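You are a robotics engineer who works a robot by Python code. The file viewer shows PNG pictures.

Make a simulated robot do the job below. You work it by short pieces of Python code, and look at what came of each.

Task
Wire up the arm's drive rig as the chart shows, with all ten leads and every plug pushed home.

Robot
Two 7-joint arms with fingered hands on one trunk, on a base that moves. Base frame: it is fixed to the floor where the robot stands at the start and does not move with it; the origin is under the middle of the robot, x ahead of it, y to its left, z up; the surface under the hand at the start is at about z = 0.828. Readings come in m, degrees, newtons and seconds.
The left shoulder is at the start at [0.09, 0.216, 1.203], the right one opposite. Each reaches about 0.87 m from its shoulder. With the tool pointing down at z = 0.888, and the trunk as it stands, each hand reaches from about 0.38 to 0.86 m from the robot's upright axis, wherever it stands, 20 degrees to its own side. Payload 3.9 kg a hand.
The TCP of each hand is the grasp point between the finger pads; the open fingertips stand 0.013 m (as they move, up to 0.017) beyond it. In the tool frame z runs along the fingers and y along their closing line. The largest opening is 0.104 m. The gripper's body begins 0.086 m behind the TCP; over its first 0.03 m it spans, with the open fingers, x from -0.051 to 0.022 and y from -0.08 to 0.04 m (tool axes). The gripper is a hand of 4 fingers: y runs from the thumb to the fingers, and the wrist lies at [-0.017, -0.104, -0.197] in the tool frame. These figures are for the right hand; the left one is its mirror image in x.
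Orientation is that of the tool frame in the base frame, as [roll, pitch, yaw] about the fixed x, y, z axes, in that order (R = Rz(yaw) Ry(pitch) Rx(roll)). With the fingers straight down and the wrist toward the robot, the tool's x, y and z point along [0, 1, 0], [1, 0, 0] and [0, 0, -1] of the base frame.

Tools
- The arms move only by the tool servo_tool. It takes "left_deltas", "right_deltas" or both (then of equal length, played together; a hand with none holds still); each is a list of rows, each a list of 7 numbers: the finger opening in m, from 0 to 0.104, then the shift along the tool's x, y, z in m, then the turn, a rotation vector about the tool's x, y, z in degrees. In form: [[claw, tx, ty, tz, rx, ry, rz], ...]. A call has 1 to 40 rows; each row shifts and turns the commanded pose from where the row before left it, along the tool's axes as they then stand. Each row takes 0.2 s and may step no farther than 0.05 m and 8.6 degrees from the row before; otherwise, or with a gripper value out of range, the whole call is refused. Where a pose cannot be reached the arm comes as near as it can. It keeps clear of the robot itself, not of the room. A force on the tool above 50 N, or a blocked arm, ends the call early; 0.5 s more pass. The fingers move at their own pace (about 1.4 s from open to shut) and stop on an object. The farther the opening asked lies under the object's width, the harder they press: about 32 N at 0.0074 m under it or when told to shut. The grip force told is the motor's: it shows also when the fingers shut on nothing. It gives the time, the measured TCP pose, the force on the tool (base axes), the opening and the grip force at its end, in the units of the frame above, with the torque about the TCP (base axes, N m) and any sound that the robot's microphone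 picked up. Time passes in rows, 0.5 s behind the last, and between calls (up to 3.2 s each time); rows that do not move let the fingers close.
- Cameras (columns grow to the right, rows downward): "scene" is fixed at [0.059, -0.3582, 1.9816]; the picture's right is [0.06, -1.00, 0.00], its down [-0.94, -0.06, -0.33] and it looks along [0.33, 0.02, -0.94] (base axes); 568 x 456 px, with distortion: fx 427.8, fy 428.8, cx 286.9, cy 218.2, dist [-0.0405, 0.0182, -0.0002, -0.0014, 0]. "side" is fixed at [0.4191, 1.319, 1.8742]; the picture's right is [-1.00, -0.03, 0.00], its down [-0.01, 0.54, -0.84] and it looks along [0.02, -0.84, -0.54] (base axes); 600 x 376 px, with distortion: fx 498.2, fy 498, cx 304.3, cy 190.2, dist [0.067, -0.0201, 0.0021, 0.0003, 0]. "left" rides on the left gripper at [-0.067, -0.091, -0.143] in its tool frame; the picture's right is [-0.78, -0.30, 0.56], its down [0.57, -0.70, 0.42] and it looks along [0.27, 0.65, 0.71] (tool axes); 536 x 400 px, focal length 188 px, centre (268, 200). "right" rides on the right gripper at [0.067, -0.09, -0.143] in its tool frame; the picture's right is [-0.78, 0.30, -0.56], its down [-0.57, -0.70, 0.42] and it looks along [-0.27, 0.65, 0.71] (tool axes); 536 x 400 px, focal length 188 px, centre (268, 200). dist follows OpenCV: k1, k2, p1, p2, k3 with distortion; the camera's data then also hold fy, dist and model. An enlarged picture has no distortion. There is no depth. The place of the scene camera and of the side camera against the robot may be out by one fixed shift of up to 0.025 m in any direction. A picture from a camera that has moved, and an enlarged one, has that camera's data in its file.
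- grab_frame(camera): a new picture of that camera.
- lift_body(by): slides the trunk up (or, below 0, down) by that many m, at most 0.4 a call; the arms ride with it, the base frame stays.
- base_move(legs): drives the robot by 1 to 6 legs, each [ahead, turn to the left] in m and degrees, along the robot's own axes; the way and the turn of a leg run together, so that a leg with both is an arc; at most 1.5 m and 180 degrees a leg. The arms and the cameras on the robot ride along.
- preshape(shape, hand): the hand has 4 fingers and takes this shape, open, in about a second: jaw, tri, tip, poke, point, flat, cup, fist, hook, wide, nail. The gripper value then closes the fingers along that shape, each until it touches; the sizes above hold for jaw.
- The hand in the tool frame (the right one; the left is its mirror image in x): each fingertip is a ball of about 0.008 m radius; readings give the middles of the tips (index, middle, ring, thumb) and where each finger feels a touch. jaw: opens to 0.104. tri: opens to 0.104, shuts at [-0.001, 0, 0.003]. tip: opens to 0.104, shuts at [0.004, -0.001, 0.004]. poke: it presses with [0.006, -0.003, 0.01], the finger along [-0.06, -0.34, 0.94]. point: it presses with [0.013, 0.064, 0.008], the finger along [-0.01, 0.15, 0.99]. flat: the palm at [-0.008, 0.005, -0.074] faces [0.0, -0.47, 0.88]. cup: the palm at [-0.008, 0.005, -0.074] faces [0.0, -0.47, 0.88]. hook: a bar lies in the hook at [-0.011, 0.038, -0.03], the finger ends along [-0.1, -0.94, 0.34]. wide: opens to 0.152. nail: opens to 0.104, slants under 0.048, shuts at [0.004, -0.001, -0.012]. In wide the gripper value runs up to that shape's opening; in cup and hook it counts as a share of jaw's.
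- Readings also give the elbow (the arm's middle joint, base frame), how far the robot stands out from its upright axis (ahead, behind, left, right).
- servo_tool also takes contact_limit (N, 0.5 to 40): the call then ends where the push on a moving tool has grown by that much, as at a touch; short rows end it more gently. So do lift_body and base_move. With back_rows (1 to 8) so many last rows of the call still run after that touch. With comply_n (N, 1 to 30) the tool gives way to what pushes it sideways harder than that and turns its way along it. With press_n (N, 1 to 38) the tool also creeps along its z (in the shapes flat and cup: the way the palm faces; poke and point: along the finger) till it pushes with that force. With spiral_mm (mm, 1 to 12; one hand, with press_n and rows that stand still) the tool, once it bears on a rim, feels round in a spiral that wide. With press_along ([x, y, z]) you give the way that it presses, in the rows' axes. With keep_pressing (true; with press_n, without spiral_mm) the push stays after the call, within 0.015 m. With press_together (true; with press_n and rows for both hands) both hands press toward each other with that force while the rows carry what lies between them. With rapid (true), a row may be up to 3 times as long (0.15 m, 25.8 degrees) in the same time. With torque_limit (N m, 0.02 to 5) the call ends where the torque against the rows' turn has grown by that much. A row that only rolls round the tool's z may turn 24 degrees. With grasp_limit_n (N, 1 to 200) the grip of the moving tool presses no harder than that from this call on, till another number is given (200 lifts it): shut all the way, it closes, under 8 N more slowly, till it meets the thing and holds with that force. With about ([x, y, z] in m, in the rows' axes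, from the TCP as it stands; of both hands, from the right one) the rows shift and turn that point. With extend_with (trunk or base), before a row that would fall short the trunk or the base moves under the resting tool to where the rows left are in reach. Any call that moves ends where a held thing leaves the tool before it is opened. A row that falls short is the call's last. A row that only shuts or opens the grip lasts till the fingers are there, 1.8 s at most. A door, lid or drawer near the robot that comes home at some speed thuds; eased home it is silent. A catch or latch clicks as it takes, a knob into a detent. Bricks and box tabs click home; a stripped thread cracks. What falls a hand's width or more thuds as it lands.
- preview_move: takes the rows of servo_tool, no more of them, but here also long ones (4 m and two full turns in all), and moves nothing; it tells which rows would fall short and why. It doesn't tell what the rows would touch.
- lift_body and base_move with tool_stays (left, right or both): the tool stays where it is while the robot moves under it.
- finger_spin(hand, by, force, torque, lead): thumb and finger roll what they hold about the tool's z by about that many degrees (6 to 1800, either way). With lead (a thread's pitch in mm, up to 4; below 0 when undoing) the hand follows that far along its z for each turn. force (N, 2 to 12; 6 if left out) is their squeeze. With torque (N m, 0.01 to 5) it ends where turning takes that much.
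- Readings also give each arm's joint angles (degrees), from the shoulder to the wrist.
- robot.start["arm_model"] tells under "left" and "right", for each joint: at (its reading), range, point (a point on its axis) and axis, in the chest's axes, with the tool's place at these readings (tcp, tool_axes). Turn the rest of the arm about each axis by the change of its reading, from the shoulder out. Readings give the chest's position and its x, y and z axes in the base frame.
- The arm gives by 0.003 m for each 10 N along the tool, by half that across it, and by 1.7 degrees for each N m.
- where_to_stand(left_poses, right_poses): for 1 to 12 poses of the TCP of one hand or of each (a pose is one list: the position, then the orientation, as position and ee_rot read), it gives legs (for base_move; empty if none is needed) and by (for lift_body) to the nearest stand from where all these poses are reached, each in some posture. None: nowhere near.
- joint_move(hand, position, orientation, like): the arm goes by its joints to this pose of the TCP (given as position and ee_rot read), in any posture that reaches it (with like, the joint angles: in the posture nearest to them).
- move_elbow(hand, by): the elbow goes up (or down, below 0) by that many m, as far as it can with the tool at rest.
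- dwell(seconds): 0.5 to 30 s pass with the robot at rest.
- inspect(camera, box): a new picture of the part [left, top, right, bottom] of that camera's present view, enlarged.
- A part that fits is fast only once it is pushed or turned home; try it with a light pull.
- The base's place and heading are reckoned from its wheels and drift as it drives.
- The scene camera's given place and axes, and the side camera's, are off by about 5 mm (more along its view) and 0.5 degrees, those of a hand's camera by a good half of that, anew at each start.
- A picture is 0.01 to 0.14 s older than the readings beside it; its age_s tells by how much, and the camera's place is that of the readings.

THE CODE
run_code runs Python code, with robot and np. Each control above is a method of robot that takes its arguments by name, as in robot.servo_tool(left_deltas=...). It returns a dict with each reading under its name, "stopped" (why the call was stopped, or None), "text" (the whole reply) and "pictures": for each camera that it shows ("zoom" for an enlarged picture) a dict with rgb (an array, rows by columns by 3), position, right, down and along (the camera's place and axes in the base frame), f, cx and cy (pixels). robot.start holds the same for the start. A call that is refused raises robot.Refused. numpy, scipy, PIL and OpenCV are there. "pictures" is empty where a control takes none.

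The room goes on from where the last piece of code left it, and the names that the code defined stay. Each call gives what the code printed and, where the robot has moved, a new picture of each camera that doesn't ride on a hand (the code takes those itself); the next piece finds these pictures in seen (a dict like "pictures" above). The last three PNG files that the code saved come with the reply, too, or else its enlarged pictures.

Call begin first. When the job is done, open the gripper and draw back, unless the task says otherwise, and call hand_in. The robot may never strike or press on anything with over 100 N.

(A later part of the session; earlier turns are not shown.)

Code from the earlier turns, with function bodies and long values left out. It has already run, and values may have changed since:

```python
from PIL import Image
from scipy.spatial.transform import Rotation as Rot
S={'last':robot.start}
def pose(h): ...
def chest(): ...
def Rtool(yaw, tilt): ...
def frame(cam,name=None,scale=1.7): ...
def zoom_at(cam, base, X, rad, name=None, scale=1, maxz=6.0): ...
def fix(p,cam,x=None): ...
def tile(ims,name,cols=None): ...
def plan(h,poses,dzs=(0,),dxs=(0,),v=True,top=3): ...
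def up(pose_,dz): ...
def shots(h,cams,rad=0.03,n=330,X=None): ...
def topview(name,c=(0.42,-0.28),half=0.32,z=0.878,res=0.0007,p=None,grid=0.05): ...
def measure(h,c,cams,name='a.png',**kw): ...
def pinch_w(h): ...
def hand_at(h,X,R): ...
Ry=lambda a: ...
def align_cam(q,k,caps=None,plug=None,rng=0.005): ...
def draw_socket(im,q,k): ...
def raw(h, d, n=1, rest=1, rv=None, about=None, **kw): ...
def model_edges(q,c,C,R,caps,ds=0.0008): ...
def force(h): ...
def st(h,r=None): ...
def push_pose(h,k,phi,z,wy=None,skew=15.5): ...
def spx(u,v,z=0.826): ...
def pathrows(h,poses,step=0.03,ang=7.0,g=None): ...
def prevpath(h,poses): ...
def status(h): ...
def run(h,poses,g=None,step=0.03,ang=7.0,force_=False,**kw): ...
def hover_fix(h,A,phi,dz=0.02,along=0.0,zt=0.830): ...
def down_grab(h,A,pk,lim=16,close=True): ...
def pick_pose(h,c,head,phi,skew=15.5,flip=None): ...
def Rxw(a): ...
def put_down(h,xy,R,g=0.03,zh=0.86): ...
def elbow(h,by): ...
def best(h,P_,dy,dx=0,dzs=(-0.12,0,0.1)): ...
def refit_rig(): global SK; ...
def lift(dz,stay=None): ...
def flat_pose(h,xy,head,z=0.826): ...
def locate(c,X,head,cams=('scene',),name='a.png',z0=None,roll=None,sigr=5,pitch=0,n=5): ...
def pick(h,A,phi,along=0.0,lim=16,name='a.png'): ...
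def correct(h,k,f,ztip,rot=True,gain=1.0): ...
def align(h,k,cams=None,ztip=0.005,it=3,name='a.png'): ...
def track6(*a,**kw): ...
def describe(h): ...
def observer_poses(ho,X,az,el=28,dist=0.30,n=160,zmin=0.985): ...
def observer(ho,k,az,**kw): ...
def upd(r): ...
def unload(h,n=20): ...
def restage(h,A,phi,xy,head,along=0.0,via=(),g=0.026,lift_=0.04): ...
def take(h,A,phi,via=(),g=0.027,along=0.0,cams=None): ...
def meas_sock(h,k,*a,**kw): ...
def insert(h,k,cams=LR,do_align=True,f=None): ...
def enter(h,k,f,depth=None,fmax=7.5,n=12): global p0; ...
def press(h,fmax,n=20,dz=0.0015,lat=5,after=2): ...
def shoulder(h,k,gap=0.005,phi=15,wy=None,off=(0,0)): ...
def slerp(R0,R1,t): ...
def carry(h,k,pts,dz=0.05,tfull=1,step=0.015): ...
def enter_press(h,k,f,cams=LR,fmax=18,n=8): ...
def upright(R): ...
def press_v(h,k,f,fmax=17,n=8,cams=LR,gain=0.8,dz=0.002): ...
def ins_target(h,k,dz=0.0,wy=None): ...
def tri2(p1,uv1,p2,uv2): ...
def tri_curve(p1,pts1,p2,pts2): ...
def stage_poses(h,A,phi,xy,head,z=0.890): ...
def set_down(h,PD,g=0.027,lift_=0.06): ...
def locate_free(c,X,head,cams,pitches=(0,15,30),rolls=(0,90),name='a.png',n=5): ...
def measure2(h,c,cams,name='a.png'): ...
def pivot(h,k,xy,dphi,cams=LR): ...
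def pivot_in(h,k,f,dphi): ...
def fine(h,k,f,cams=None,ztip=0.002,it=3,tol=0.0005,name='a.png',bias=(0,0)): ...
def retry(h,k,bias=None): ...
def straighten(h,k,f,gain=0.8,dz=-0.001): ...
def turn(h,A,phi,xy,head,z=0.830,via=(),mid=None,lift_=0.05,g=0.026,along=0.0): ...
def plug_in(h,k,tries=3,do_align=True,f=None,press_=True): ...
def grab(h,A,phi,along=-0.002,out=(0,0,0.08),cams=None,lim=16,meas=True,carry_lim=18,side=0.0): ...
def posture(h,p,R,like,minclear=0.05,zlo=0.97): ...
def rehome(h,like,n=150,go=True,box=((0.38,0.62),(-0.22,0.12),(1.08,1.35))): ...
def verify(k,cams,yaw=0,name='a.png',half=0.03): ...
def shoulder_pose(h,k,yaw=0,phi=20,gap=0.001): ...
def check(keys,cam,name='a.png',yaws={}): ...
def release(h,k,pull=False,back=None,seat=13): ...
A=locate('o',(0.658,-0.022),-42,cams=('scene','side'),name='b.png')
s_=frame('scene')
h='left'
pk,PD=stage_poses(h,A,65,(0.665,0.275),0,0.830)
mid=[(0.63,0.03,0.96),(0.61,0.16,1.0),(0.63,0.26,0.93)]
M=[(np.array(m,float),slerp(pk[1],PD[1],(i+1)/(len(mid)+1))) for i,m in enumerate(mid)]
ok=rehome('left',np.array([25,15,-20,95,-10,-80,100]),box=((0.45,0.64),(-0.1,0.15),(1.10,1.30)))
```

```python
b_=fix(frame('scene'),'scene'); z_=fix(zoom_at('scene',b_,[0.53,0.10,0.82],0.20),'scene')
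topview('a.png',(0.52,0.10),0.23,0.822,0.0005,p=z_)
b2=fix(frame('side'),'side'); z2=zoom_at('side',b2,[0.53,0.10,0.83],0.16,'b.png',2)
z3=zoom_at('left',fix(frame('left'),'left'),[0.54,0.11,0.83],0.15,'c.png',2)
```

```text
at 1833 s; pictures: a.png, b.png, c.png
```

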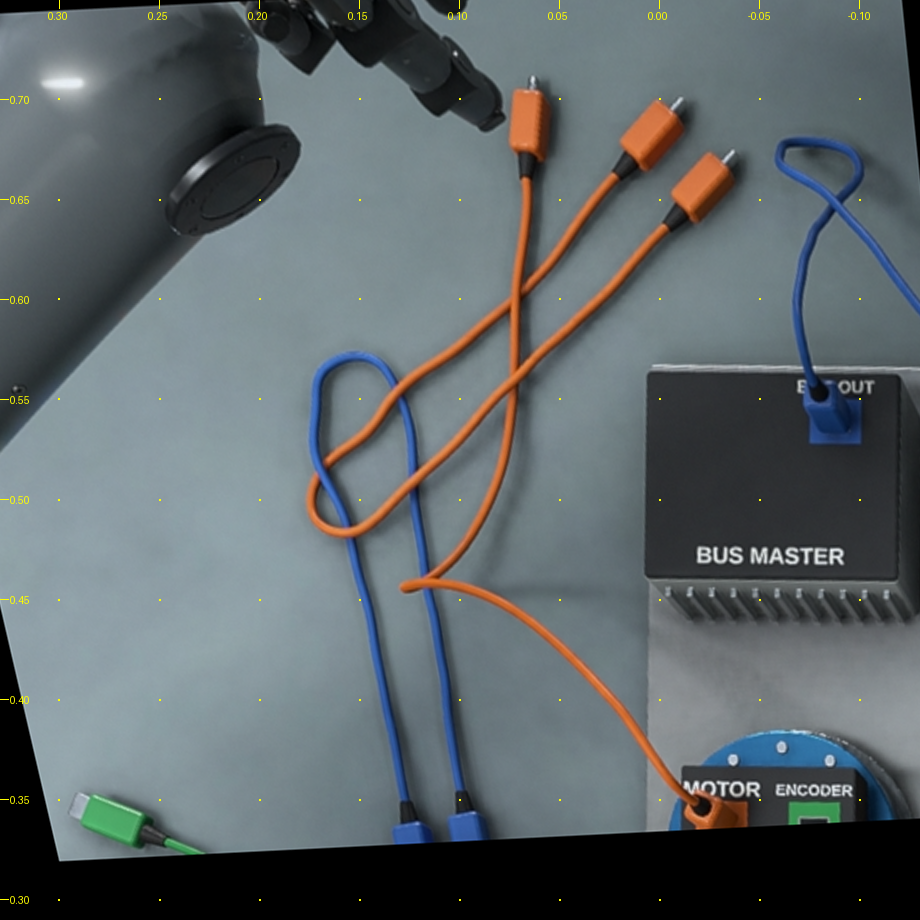

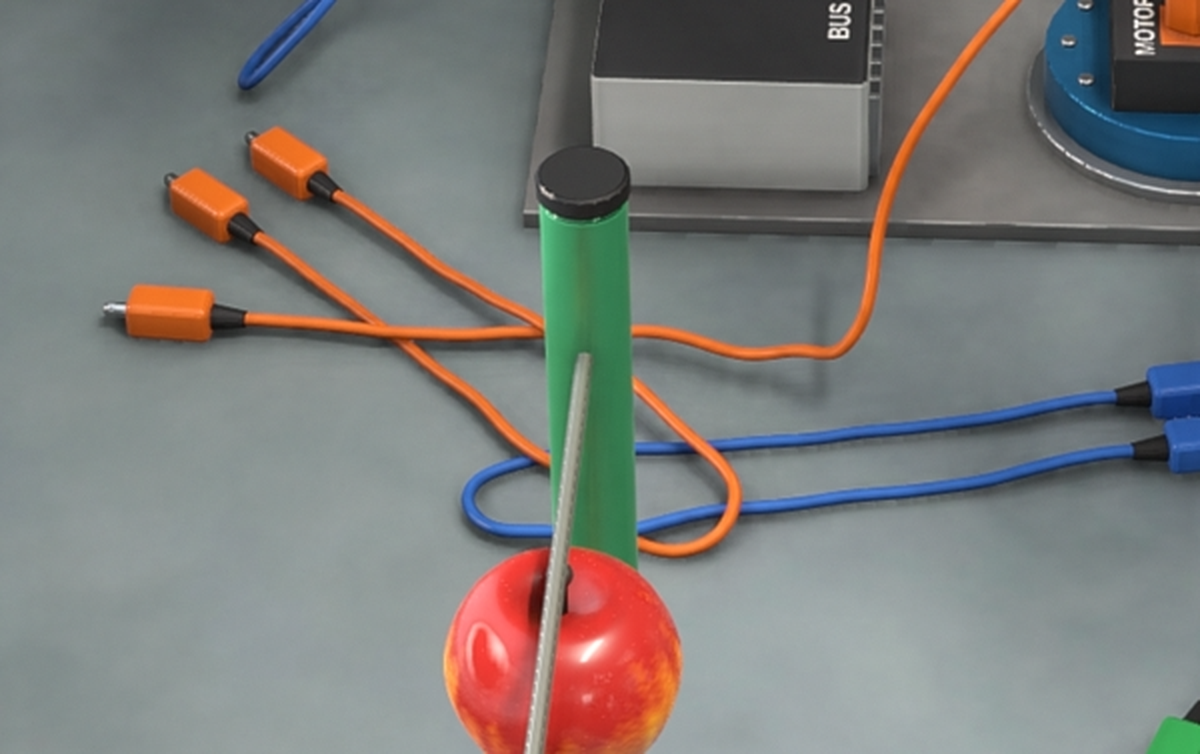

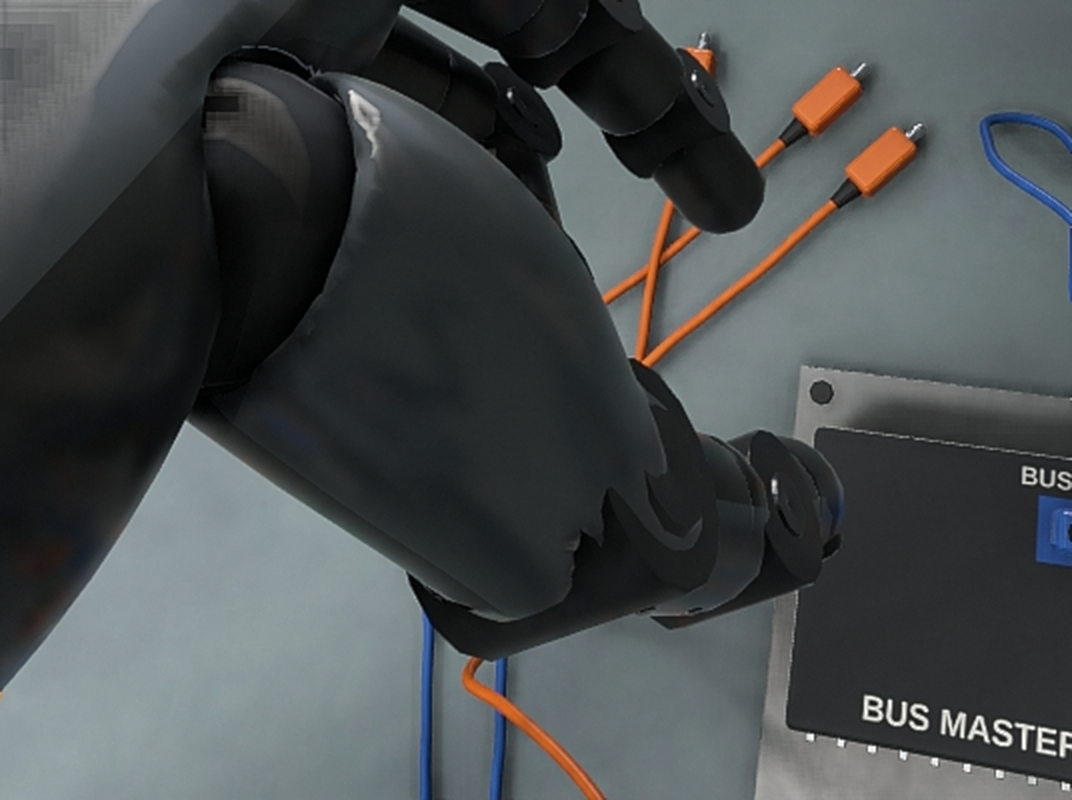

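```python
A=locate('o',(0.654,-0.023),-43,cams=('scene','left'),name='a.png'); A['col']='o'
for phi,xy,hd in [(85,(0.55,0.29),50),(65,(0.55,0.29),50),(85,(0.58,0.29),35),(65,(0.60,0.29),25)]:
    pk,PD=stage_poses(h,A,phi,xy,hd,0.830)
    mid=[(0.61,0.03,0.96),(0.56,0.16,1.0),(xy[0]-0.01,0.27,0.93)]
    M=[(np.array(m,float),slerp(pk[1],PD[1],(i+1)/(len(mid)+1))) for i,m in enumerate(mid)]
    print(phi,xy,hd); c_=plan(h,[up(pk,0.15),up(pk,0.07),pk,up(pk,0.05)]+M+[up(PD,0.03),PD],dzs=(0,0.05),top=3)
    prevpath(h,[up(pk,0.15),up(pk,0.07),pk,up(pk,0.05)]+M+[up(PD,0.03),PD])
```

```text
roll 0 score 170; -> o [ 0.6537 -0.0231  0.826 ] head -42.3 pitch -1.5 bank 5.2 roll 0 ['scene', 'left'] off [-0.1  0.1  1.1 -0.6]
85 (0.55, 0.29) 50
  dz 0 dx 0 margin -1 q0 [  88   42 -103   70 -112   75  -60] q1 [ 58  33 -97   5 -86  88 -40] clear 0.073 palm-drives body 0.185
  dz 0 dx 0 margin -1 q0 [ 33  -2 -13  73 -29 -95  83] q1 [ 55  22  -5   5   2 -91 152] clear 0.073 palm-drives body 0.048
  dz 0 dx 0 margin -1 q0 [ 56  39 -68  87  34 -96 123] q1 [ 56  28 -78  14  75 -90 157] clear 0.073 palm-drives body 0.156
preview: left hand would fall short: row 14 (row 14: the arm is stretched; short by 0.01 m and 0.0 degrees; the last pose is in reach with the trunk moved by -0.15 m; with extend_with the robot looks for a place from which the rows are in reach)
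65 (0.55, 0.29) 50
  dz 0 dx 0 margin 31 q0 [  88   53 -105   86 -123   60  -39] q1 [  59   45  -98   34 -100   78   -6] clear 0.043 palm-drives body 0.205
  dz 0 dx 0 margin 12 q0 [ 22   6 -18  90 -18 -84  94] q1 [ 37   7  27  36 -43 -89 158] clear 0.043 palm-drives body 0.037
  dz 0 dx 0 margin 4 q0 [ 39  43 -54  98  17 -84 129] q1 [ 34  12   9  39 -25 -93 162] clear 0.043 palm-drives body 0.096
preview: every row is in reach
85 (0.58, 0.29) 35
  dz 0 dx 0 margin -1 q0 [  89   42 -104   70 -111   74  -60] q1 [ 59  31 -95   5 -94  83 -50] clear 0.073 palm-drives body 0.185
  dz 0 dx 0 margin -1 q0 [ 33  -2 -13  73 -29 -95  83] q1 [ 55  21 -17   5   7 -85 142] clear 0.073 palm-drives body 0.048
  dz 0 dx 0 margin -1 q0 [ 54  38 -64  86  31 -97 121] q1 [ 54  35 -80  30  69 -87 153] clear 0.073 palm-drives body 0.151
preview: left hand would fall short: row 12 (row 12: the arm is stretched; short by 0.017 m and 0.0 degrees; the last pose is in reach with the trunk moved by -0.15 m; with extend_with the robot looks for a place from which the rows are in reach)
65 (0.6, 0.29) 25
  dz 0 dx 0 margin 28 q0 [  81   54  -95   86 -128   64  -42] q1 [  60   47  -97   39 -111   67  -21] clear 0.043 palm-drives body 0.206
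  dz 0.05 dx 0 margin 20 q0 [ 23  21 -33  87  -6 -80 111] q1 [ 38  14   1  22 -26 -68 151] clear 0.043 palm-drives body 0.072
  dz 0 dx 0 margin 17 q0 [ 22   7 -19  90 -17 -85  95] q1 [ 32  10  12  42 -35 -78 141] clear 0.043 palm-drives body 0.046
preview: every row is in reach
at 1833 s; pictures: scene, side, a.png
```

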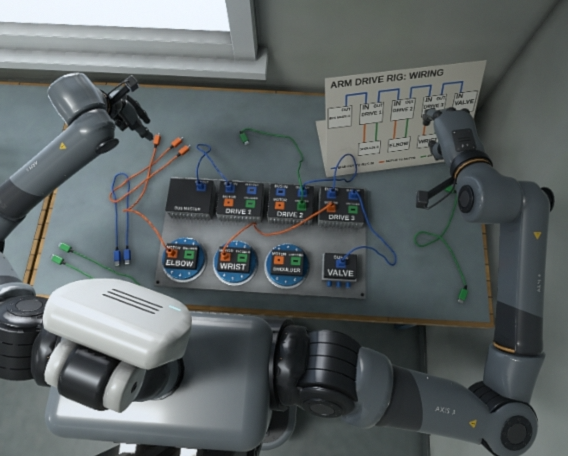

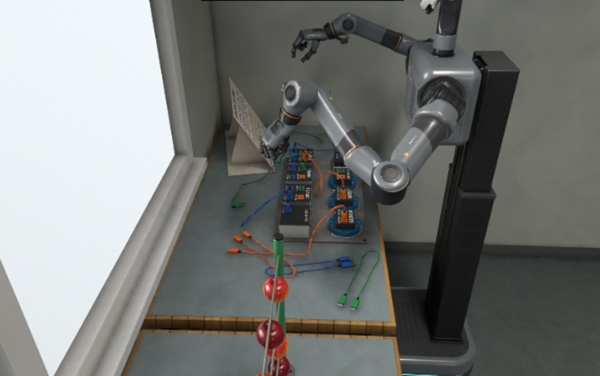

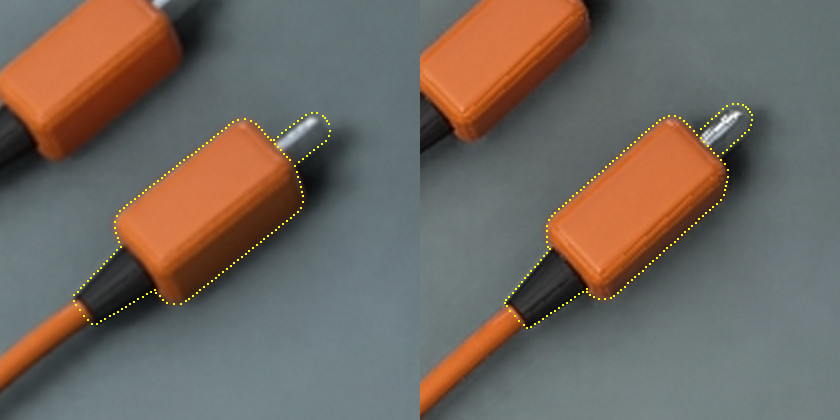

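```python
pk,PD=stage_poses(h,A,65,(0.57,0.29),35,0.830)
ok=turn(h,A,65,(0.57,0.29),35,via=[up(pk,0.17)],mid=[(0.61,0.03,0.95),(0.57,0.16,0.99),(0.56,0.27,0.93)],g=0.025)
print(ok)
tile(shots(h,[h,'side','scene'],rad=0.06,n=400),'a.png')
```

```text
preview: every row is in reach
preview: every row is in reach
l p=[0.6515, -0.0206, 0.9015] F=[0.26, -0.39, -0.24] w=0.0257 gf=0.0 q=[33, 36, -55, 86, 9, -75, 129]    err mm [ 2.1 -0.4 -1.1] deg 0.2
   margin 40 clear 0.100 palm-drives elbow [0.2501, 0.158, 1.1255]
hand camera sees plug shifted by [-0.1  0.5  0. ] score 52
settled err mm [ 0.7 -0.3  0.8]
l p=[0.6487, -0.0199, 0.8328] F=[0.3, -1.1, 0.1] w=0.0255 gf=0.1 q=[32, 31, -59, 74, 5, -66, 133] STOP stopped in row 12 (left hand): the force on the tool changed by as much as was asked; the   [' [[-0.0069, 0.032, -0.0018], -, -, -]'] err mm [-0.7 -0.1  7.1] deg 0.2
tips [0.8302 0.8313]
[-0.0079, 0.0117, 0.0029] [0.0016, -0.0127, 0.0024]
l p=[0.649, -0.0209, 0.8816] F=[0.4, -0.3, -0.9] w=0.0135 gf=7.3 q=[32, 34, -55, 83, 7, -72, 130]   [' [[-0.006, 0.006, 0.0042], -, -, [-0.0022, -0.0076, 0.0022]]'] err mm [ 0.1 -0.6  0.1] deg 0.0
preview: every row is in reach
l p=[0.5653, 0.285, 0.8633] F=[-0.05, 0.56, -0.31] w=0.0117 gf=8.2 q=[27, 36, -32, 63, 14, -97, 166]   [' [[-0.0061, 0.0058, 0.0049], -, -, [-0.0024, -0.0088, 0.0031]]'] err mm [-0.8 -1.5  1.6] deg 0.4
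   margin 6 clear 0.087 palm-table elbow [0.2306, 0.1679, 1.113]
l p=[0.5669, 0.2866, 0.831] F=[1.2, 0.2, 1.1] w=0.0125 gf=11.1 q=[28, 33, -33, 55, 14, -92, 166] STOP stopped in row 8 (left hand): the force on the tool changed by as much as was asked; the c  [' [[-0.0061, 0.006, 0.0043], -, -, [-0.0007, -0.0091, 0.003]]'] err mm [ 0.8  0.1 11.3] deg 0.6
True
at 1869 s; pictures: scene, side, a.png
```

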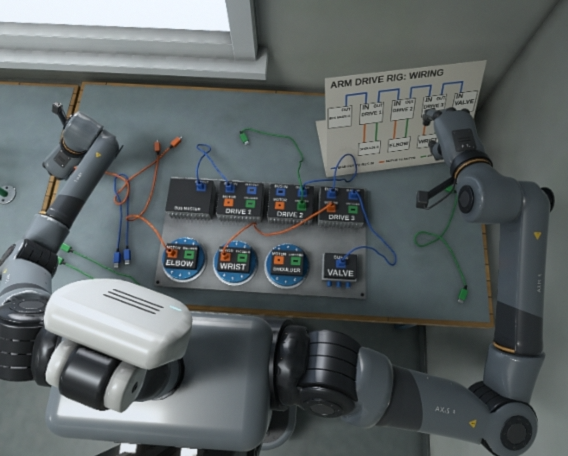

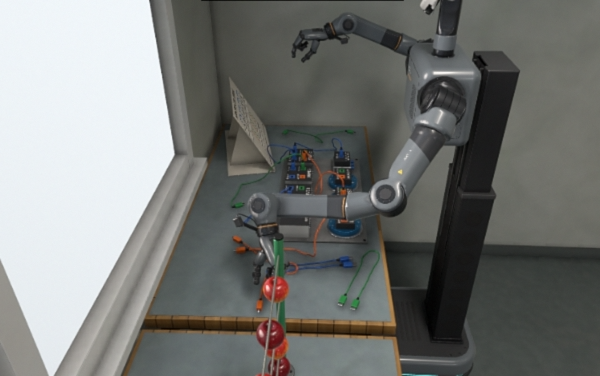

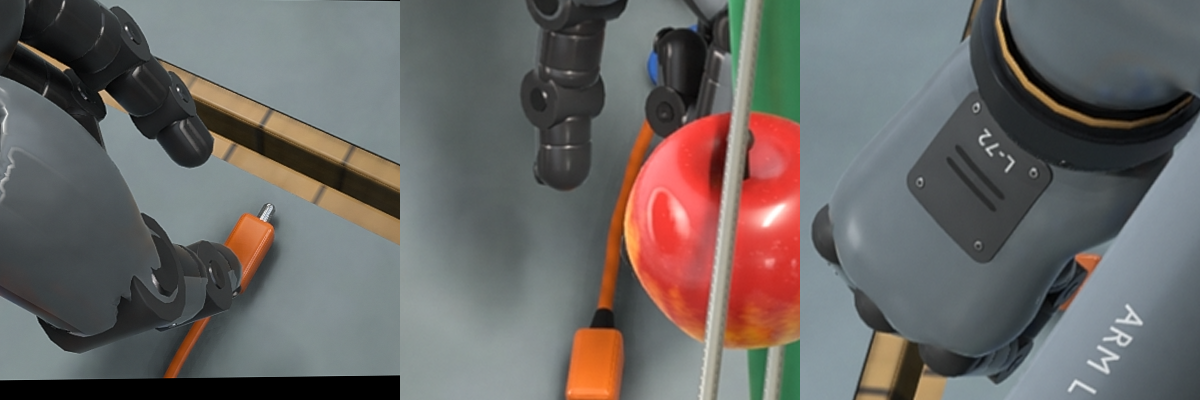

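```python
Rv=Rtool(-20,0)@Rot.from_euler('x',25,degrees=True).as_matrix()
p,R=pose(h)
ok=run(h,[(p+[0,-0.02,0.07],R),(np.array([0.58,0.0,1.08]),Rv)])
b_=fix(frame('scene'),'scene'); z_=fix(zoom_at('scene',b_,[0.50,0.14,0.82],0.22),'scene')
topview('a.png',(0.50,0.13),0.25,0.822,0.0005,p=z_)
b2=fix(frame('side'),'side'); z2=zoom_at('side',b2,[0.53,0.13,0.83],0.18,'b.png',2)
```

```text
preview: every row is in reach
l p=[0.5796, 0.0007, 1.0783] F=[0.07, -0.08, 0.14] w=0.0277 gf=0.1 q=[48, 51, -39, 100, 65, -93, 27]    err mm [-0.4  0.7 -1.7] deg 0.3
   margin 22 clear 0.169 palm-sill elbow [0.2879, 0.2077, 1.2258]
at 1876 s; pictures: scene, side, a.png, b.png
```

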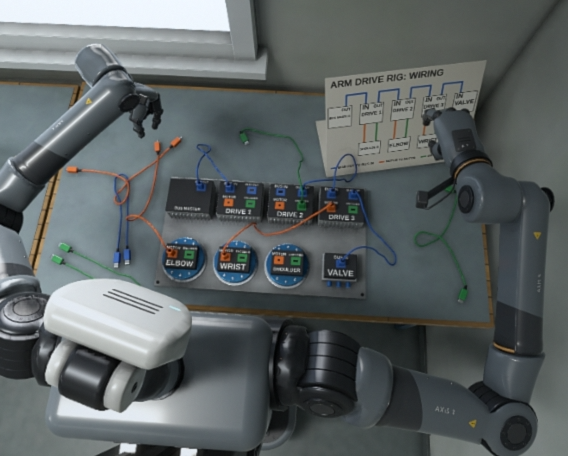

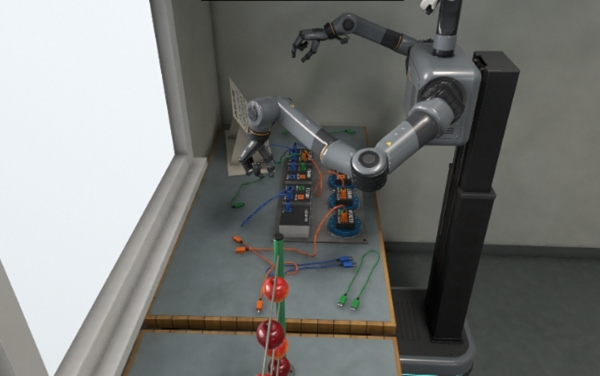

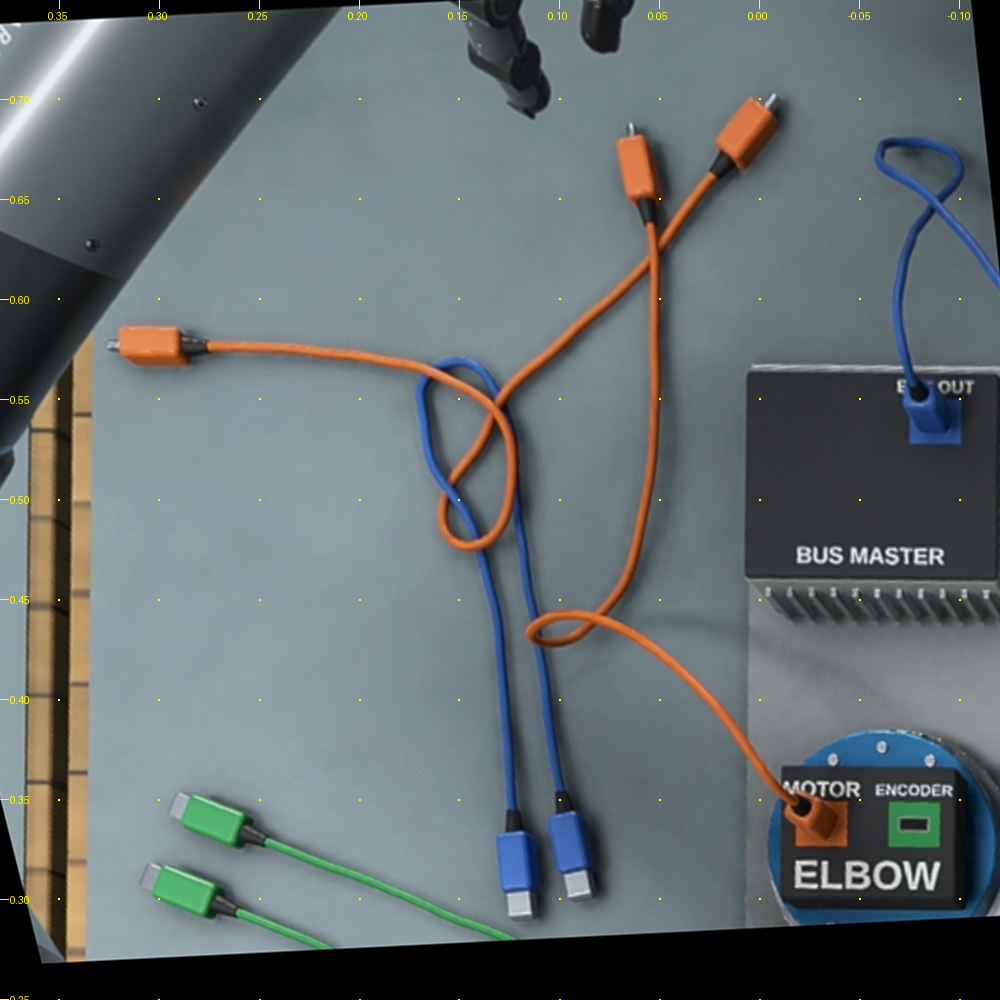

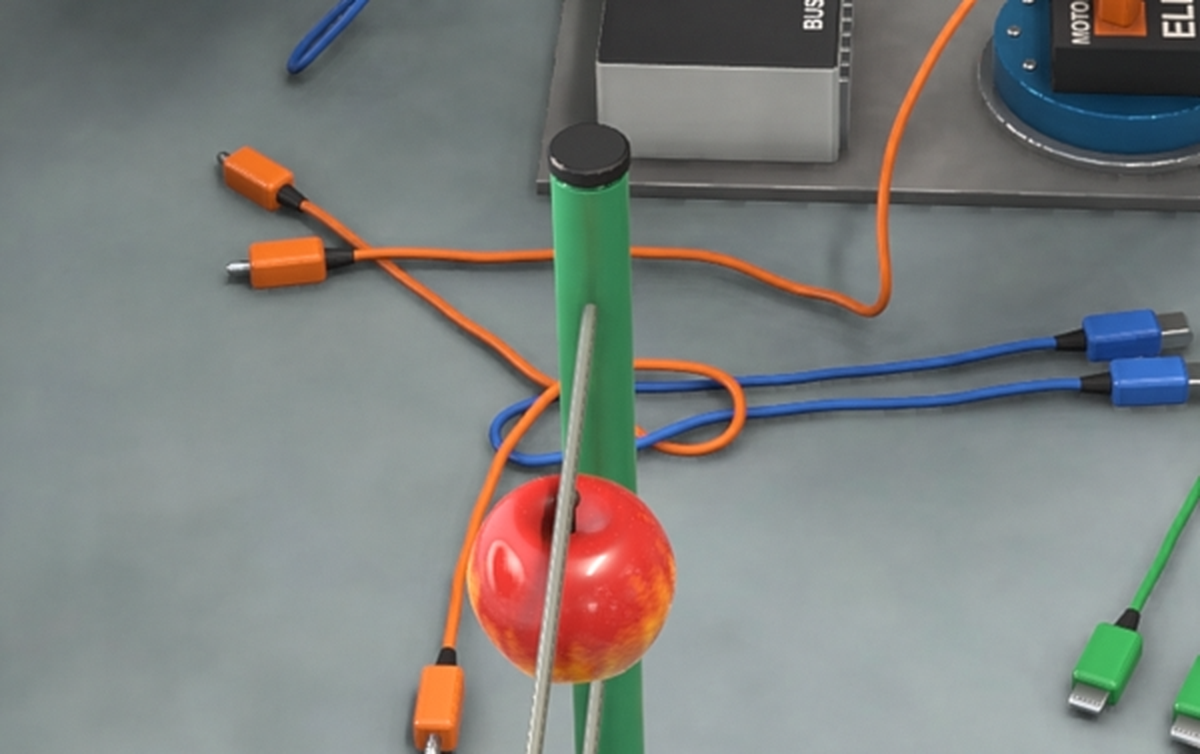

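```python
A0=locate('o',(0.577,0.303),90,cams=('scene','side'),name='a.png',roll=0)
A1=locate('o',(0.577,0.303),90,cams=('scene','side'),name='b.png',roll=90)
A=max([A0,A1],key=lambda f:f['score']); A['col']='o'
for phi in (65,85,-85,-65):
    pk=pick_pose(h,[*A['c'][:2],0.831],A['head'],phi); print(phi,np.round(pk[1],2).tolist())
    c_=plan(h,[up(pk,0.1),pk,up(pk,0.1)],dzs=(0,-0.08),top=3)
```

```text
roll 0 score 149; -> o [0.5751 0.2995 0.8259] head 89.6 pitch 1.1 bank -2.6 roll 0 ['scene', 'side'] off [ 0.   0.  -0.1  0.3]
  roll 90 score 149; -> o [0.5751 0.2995 0.8259] head 89.6 pitch 1.1 bank 2.5 roll 90 ['scene', 'side'] off [ 0.  -0.  -0.1  0.3]
65 [[0.26, -0.97, -0.02], [-0.87, -0.24, 0.42], [-0.41, -0.1, -0.91]]
  dz -0.08 dx 0 margin -1 q0 [ 73  25  91  21  82 108 -12] q1 [ 72  25  86  21  87 109 -12] clear 0.092 fore-sill body 0.207
  dz -0.08 dx 0 margin -1 q0 [  72   37  -89   21   93 -109 -161] q1 [  72   37  -86   21   89 -110 -160] clear 0.091 fore-sill body 0.206
85 [[0.26, -0.97, -0.02], [-0.96, -0.26, 0.09], [-0.09, -0.0, -1.0]]
  no posture at the first pose
-85 [[-0.26, 0.97, 0.02], [0.96, 0.26, 0.09], [0.08, 0.04, -1.0]]
  dz 0 dx 0 margin 52 q0 [  4  50  -8  92  28 -55  29] q1 [  4  51  -8  92  28 -55  30] clear 0.078 palm-table body 0.198
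  dz 0 dx 0 margin 50 q0 [ 15  78 -42  94  36 -38  58] q1 [ 15  78 -43  94  36 -38  58] clear 0.078 palm-table body 0.255
  dz 0 dx 0 margin 49 q0 [ 45  88 -85  95  30 -27  81] q1 [ 43  88 -83  95  31 -27  80] clear 0.078 palm-table body 0.269
-65 [[-0.26, 0.97, 0.02], [0.88, 0.23, 0.42], [0.4, 0.13, -0.91]]
  dz 0 dx 0 margin 52 q0 [  4  37  -7  92  -3 -59  27] q1 [  4  38  -8  92  -3 -59  27] clear 0.077 palm-table body 0.155
  dz 0 dx 0 margin 49 q0 [ 12  69 -39  95   9 -55  59] q1 [ 12  68 -39  95   9 -55  59] clear 0.077 palm-table body 0.233
  dz -0.08 dx 0 margin 39 q0 [ 14  79 -35 105  20 -60  57] q1 [ 14  79 -36 105  20 -60  57] clear 0.077 palm-table body 0.264
at 1876 s; pictures: a.png, b.png
```

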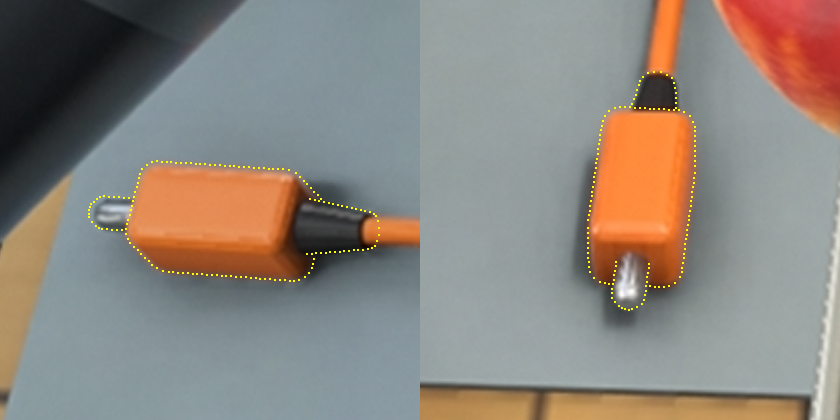

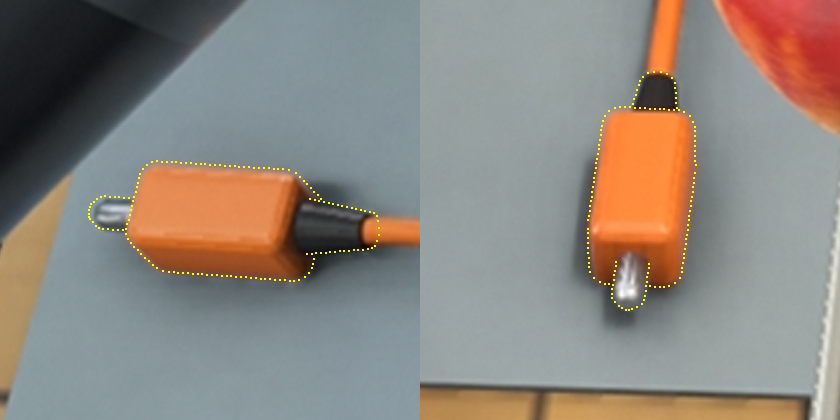

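```python
A=A0; A['col']='o'
pk=pick_pose(h,[*A['c'][:2],0.830],A['head'],-85)
Rx_=lambda a: Rot.from_euler('x',a,degrees=True).as_matrix()
P1=(np.array([0.53,0.26,0.99]),pk[1]); P2=(np.array([0.46,0.25,1.07]),pk[1]@Rx_(15)); P3=(np.array([0.45,0.24,1.2]),pk[1]@Rx_(30)); P4=(np.array([0.52,0.2,1.40]),pk[1]@Rx_(55))
print(np.round(P4[1],2))
Rm=slerp(pose(h)[1],pk[1],0.5)
ok=prevpath(h,[(np.array([0.58,0.15,1.03]),Rm),up(pk,0.12),pk,up(pk,0.05),P1,P2,P3,P4])
if ok:
    ok=run(h,[(np.array([0.58,0.15,1.03]),Rm),up(pk,0.12),up(pk,0.07)],g=0.028) and grab(h,A,-85,along=0,out=(0,0,0.05),meas=False) and run(h,[P1,P2],step=0.012)
print(ok)
z2=zoom_at('side',fix(frame('side'),'side'),[0.53,0.13,0.9],0.2,'b.png',2)
```

```text
[[-0.26  0.57 -0.78]
 [ 0.96  0.22 -0.16]
 [ 0.08 -0.79 -0.61]]
preview: every row is in reach
preview: every row is in reach
l p=[0.5734, 0.3023, 0.9055] F=[-0.17, -0.08, -0.38] w=0.0283 gf=0.1 q=[6, 63, -26, 89, 30, -43, 45]    err mm [-1.1 -0.9  1.5] deg 0.3
   margin 55 clear 0.132 palm-pole elbow [0.1217, 0.2768, 1.1796]
hand camera sees plug shifted by [0.4 1.1 0. ] score 73
settled err mm [-0.2 -0.  -0.8]
l p=[0.5752, 0.3011, 0.8349] F=[-0.1, 0.4, 0.6] w=0.028 gf=0.0 q=[9, 54, -29, 77, 24, -35, 44] STOP stopped in row 13 (left hand): the force on the tool changed by as much as was asked; the    err mm [ 0.5 -2.8  6.9] deg 0.2
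tips [0.8315 0.8308]
[-0.0072, 0.0084, 0.0042] [0.0035, -0.0148, 0.0024]
l p=[0.5733, 0.3018, 0.8832] F=[0.3, 0.9, -0.1] w=0.007 gf=16.2 q=[6, 60, -26, 86, 28, -41, 44]   [' [[-0.0055, 0.0036, 0.0044], -, -, [-0.0017, -0.0093, 0.0028]]'] err mm [-1.  -0.8 -0.1] deg 0.2
preview: every row is in reach
l p=[0.4615, 0.253, 1.0702] F=[-0.14, 0.1, 0.0] w=0.0072 gf=18.0 q=[-19, 86, 9, 122, 62, -69, 45]   [' [[-0.0062, 0.0052, 0.0043], -, -, [-0.0016, -0.0098, 0.0036]]'] err mm [1.5 3.  0.2] deg 0.2
   margin 21 clear 0.172 palm-pole elbow [0.0587, 0.3157, 1.3008]
True
at 1899 s; pictures: scene, side, b.png
```

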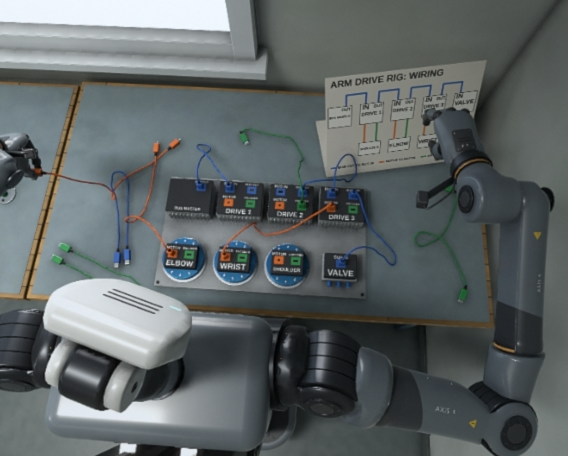

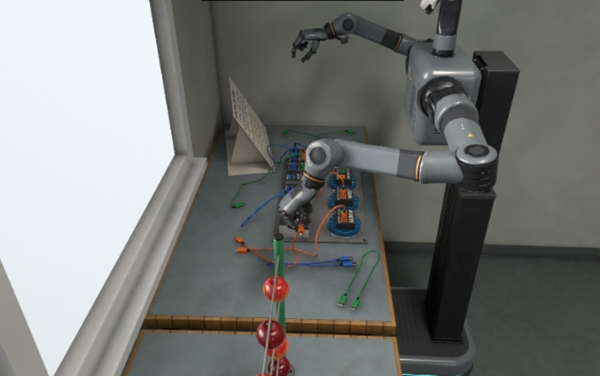

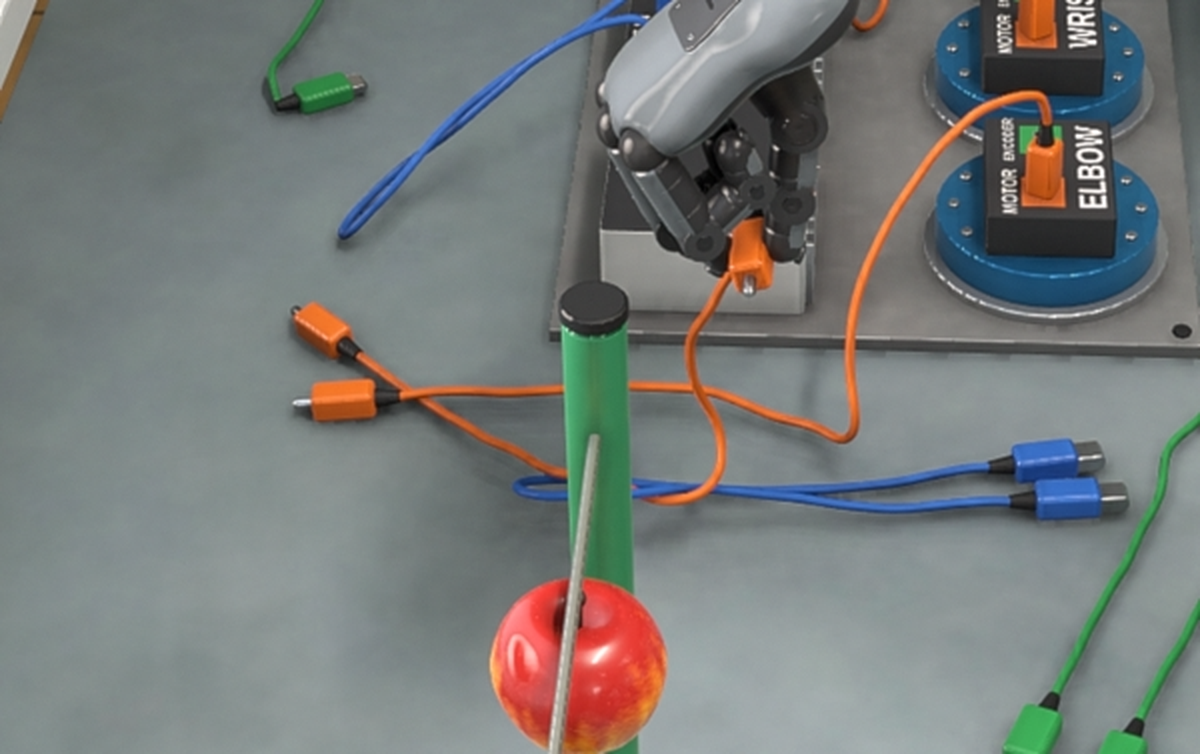

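```python
elbow(h,-0.12)
ok=run(h,[(np.array([0.42,0.28,1.15]),pk[1]@Rx_(30))],step=0.008,contact_limit=3)
z2=zoom_at('side',fix(frame('side'),'side'),[0.53,0.13,0.92],0.2,'b.png',2)
z2=zoom_at('scene',fix(frame('scene'),'scene'),[0.53,0.15,0.88],0.2,'a.png',2)
```

```text
elbow [0.0678, 0.2872, 1.1905] [-8, 63, 10, 122, 49, -87, 35] None
preview: every row is in reach
l p=[0.4179, 0.2781, 1.1495] F=[0.1, 0.22, -0.4] w=0.0071 gf=18.2 q=[-7, 80, 19, 116, 76, -100, 34]   [' [[-0.0065, 0.0048, 0.0045], -, -, [-0.0012, -0.01, 0.003]]'] err mm [-2.1 -1.9 -0.5] deg 0.4
   margin 14 clear 0.140 palm-pole elbow [0.0788, 0.3127, 1.2724]
at 1909 s; pictures: scene, side, b.png, a.png
```

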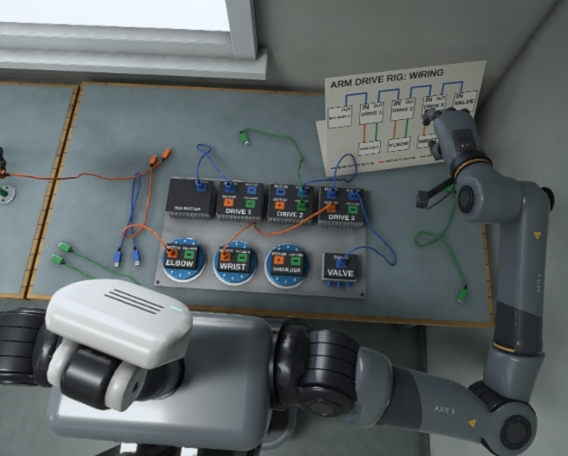

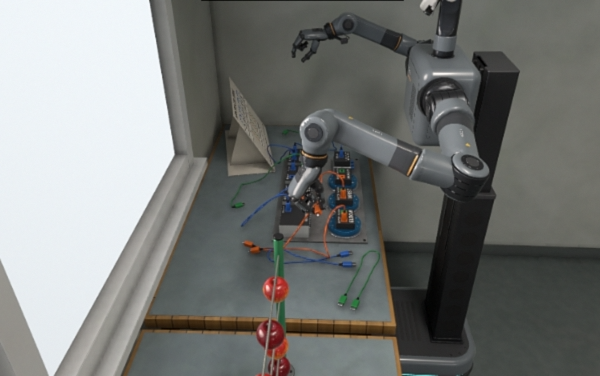

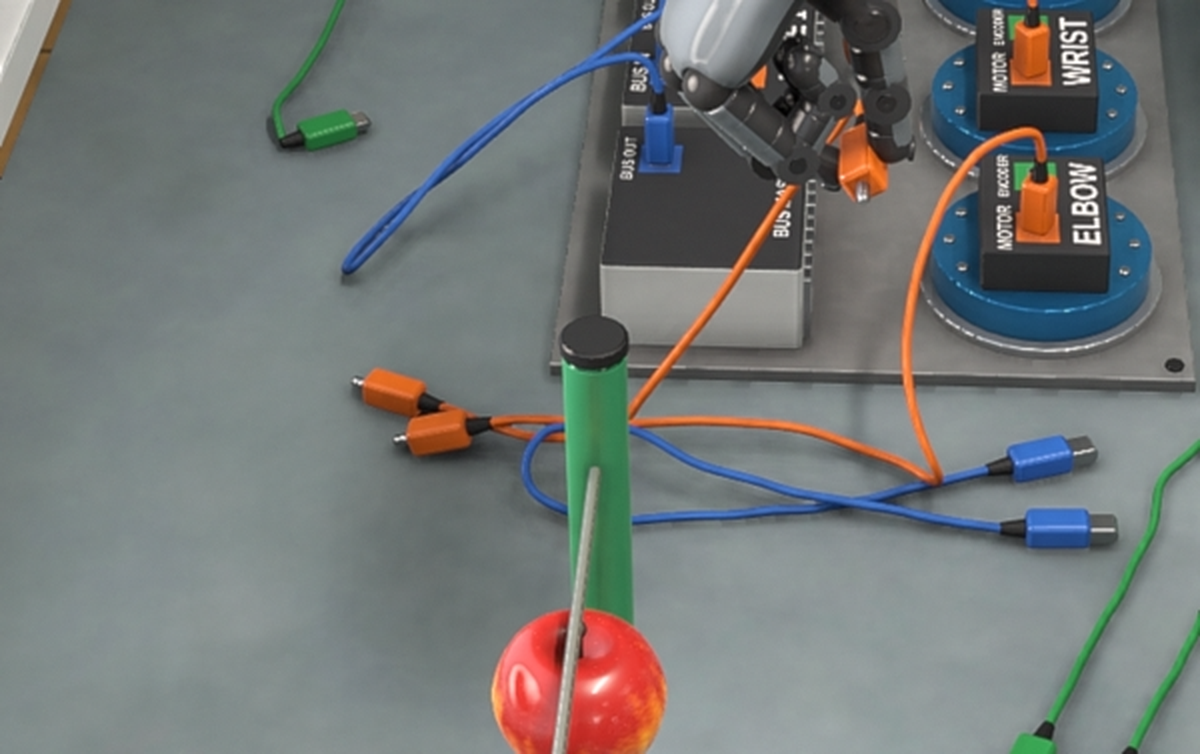

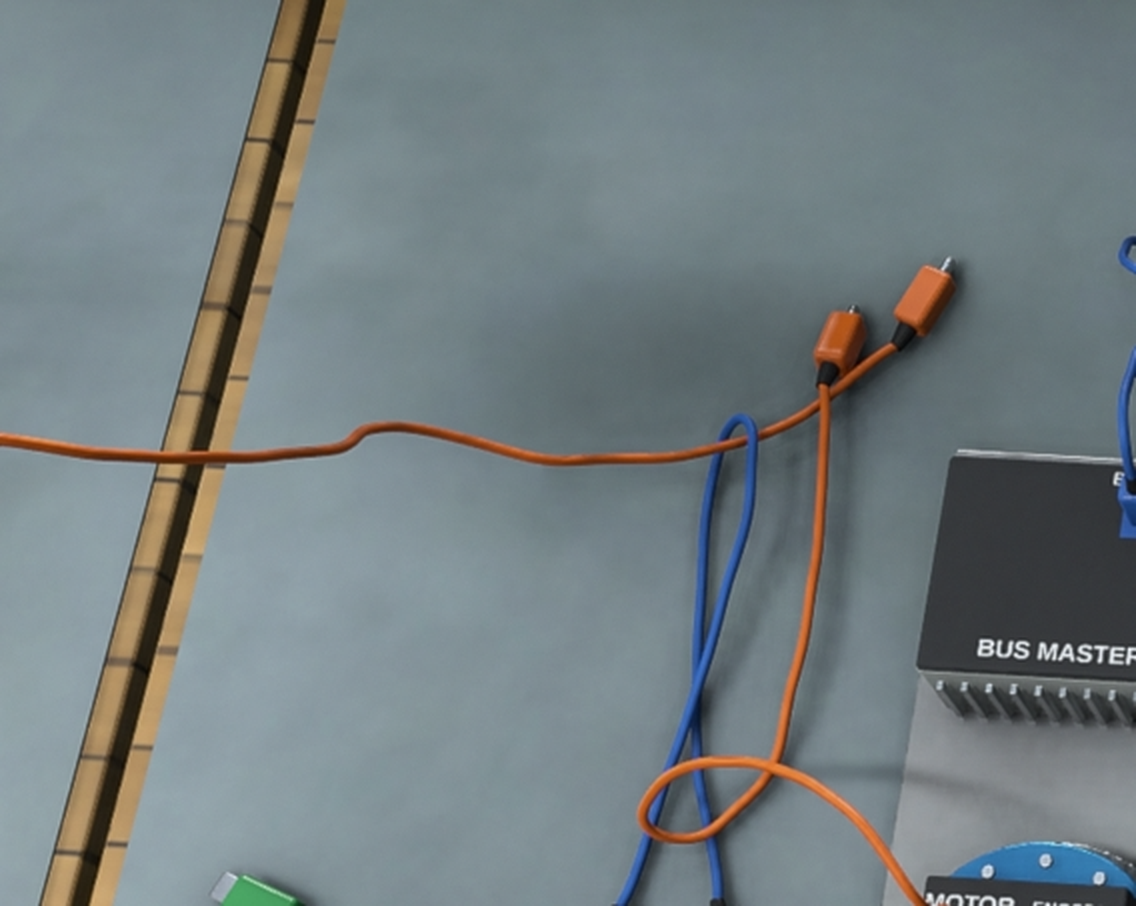

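```python
ok=run(h,[(np.array([0.53,0.27,1.27]),pk[1]@Rx_(50))],step=0.008,contact_limit=3)
z2=zoom_at('side',fix(frame('side'),'side'),[0.55,0.13,0.92],0.2,'b.png',2)
z2=zoom_at('scene',fix(frame('scene'),'scene'),[0.53,0.15,0.88],0.2,'a.png',2)
```

```text
preview: every row is in reach
l p=[0.5299, 0.2712, 1.2708] F=[0.34, -0.07, -0.48] w=0.0069 gf=18.4 q=[82, 76, -63, 63, 95, -115, 23]   [' [[-0.0053, 0.0048, 0.0044], -, -, [-0.0017, -0.0099, 0.0032]]'] err mm [-0.1  1.2  0.8] deg 0.1
   margin -1 clear 0.161 palm-pole elbow [0.2648, 0.2447, 1.3933]
at 1921 s; pictures: scene, side, b.png, a.png
```

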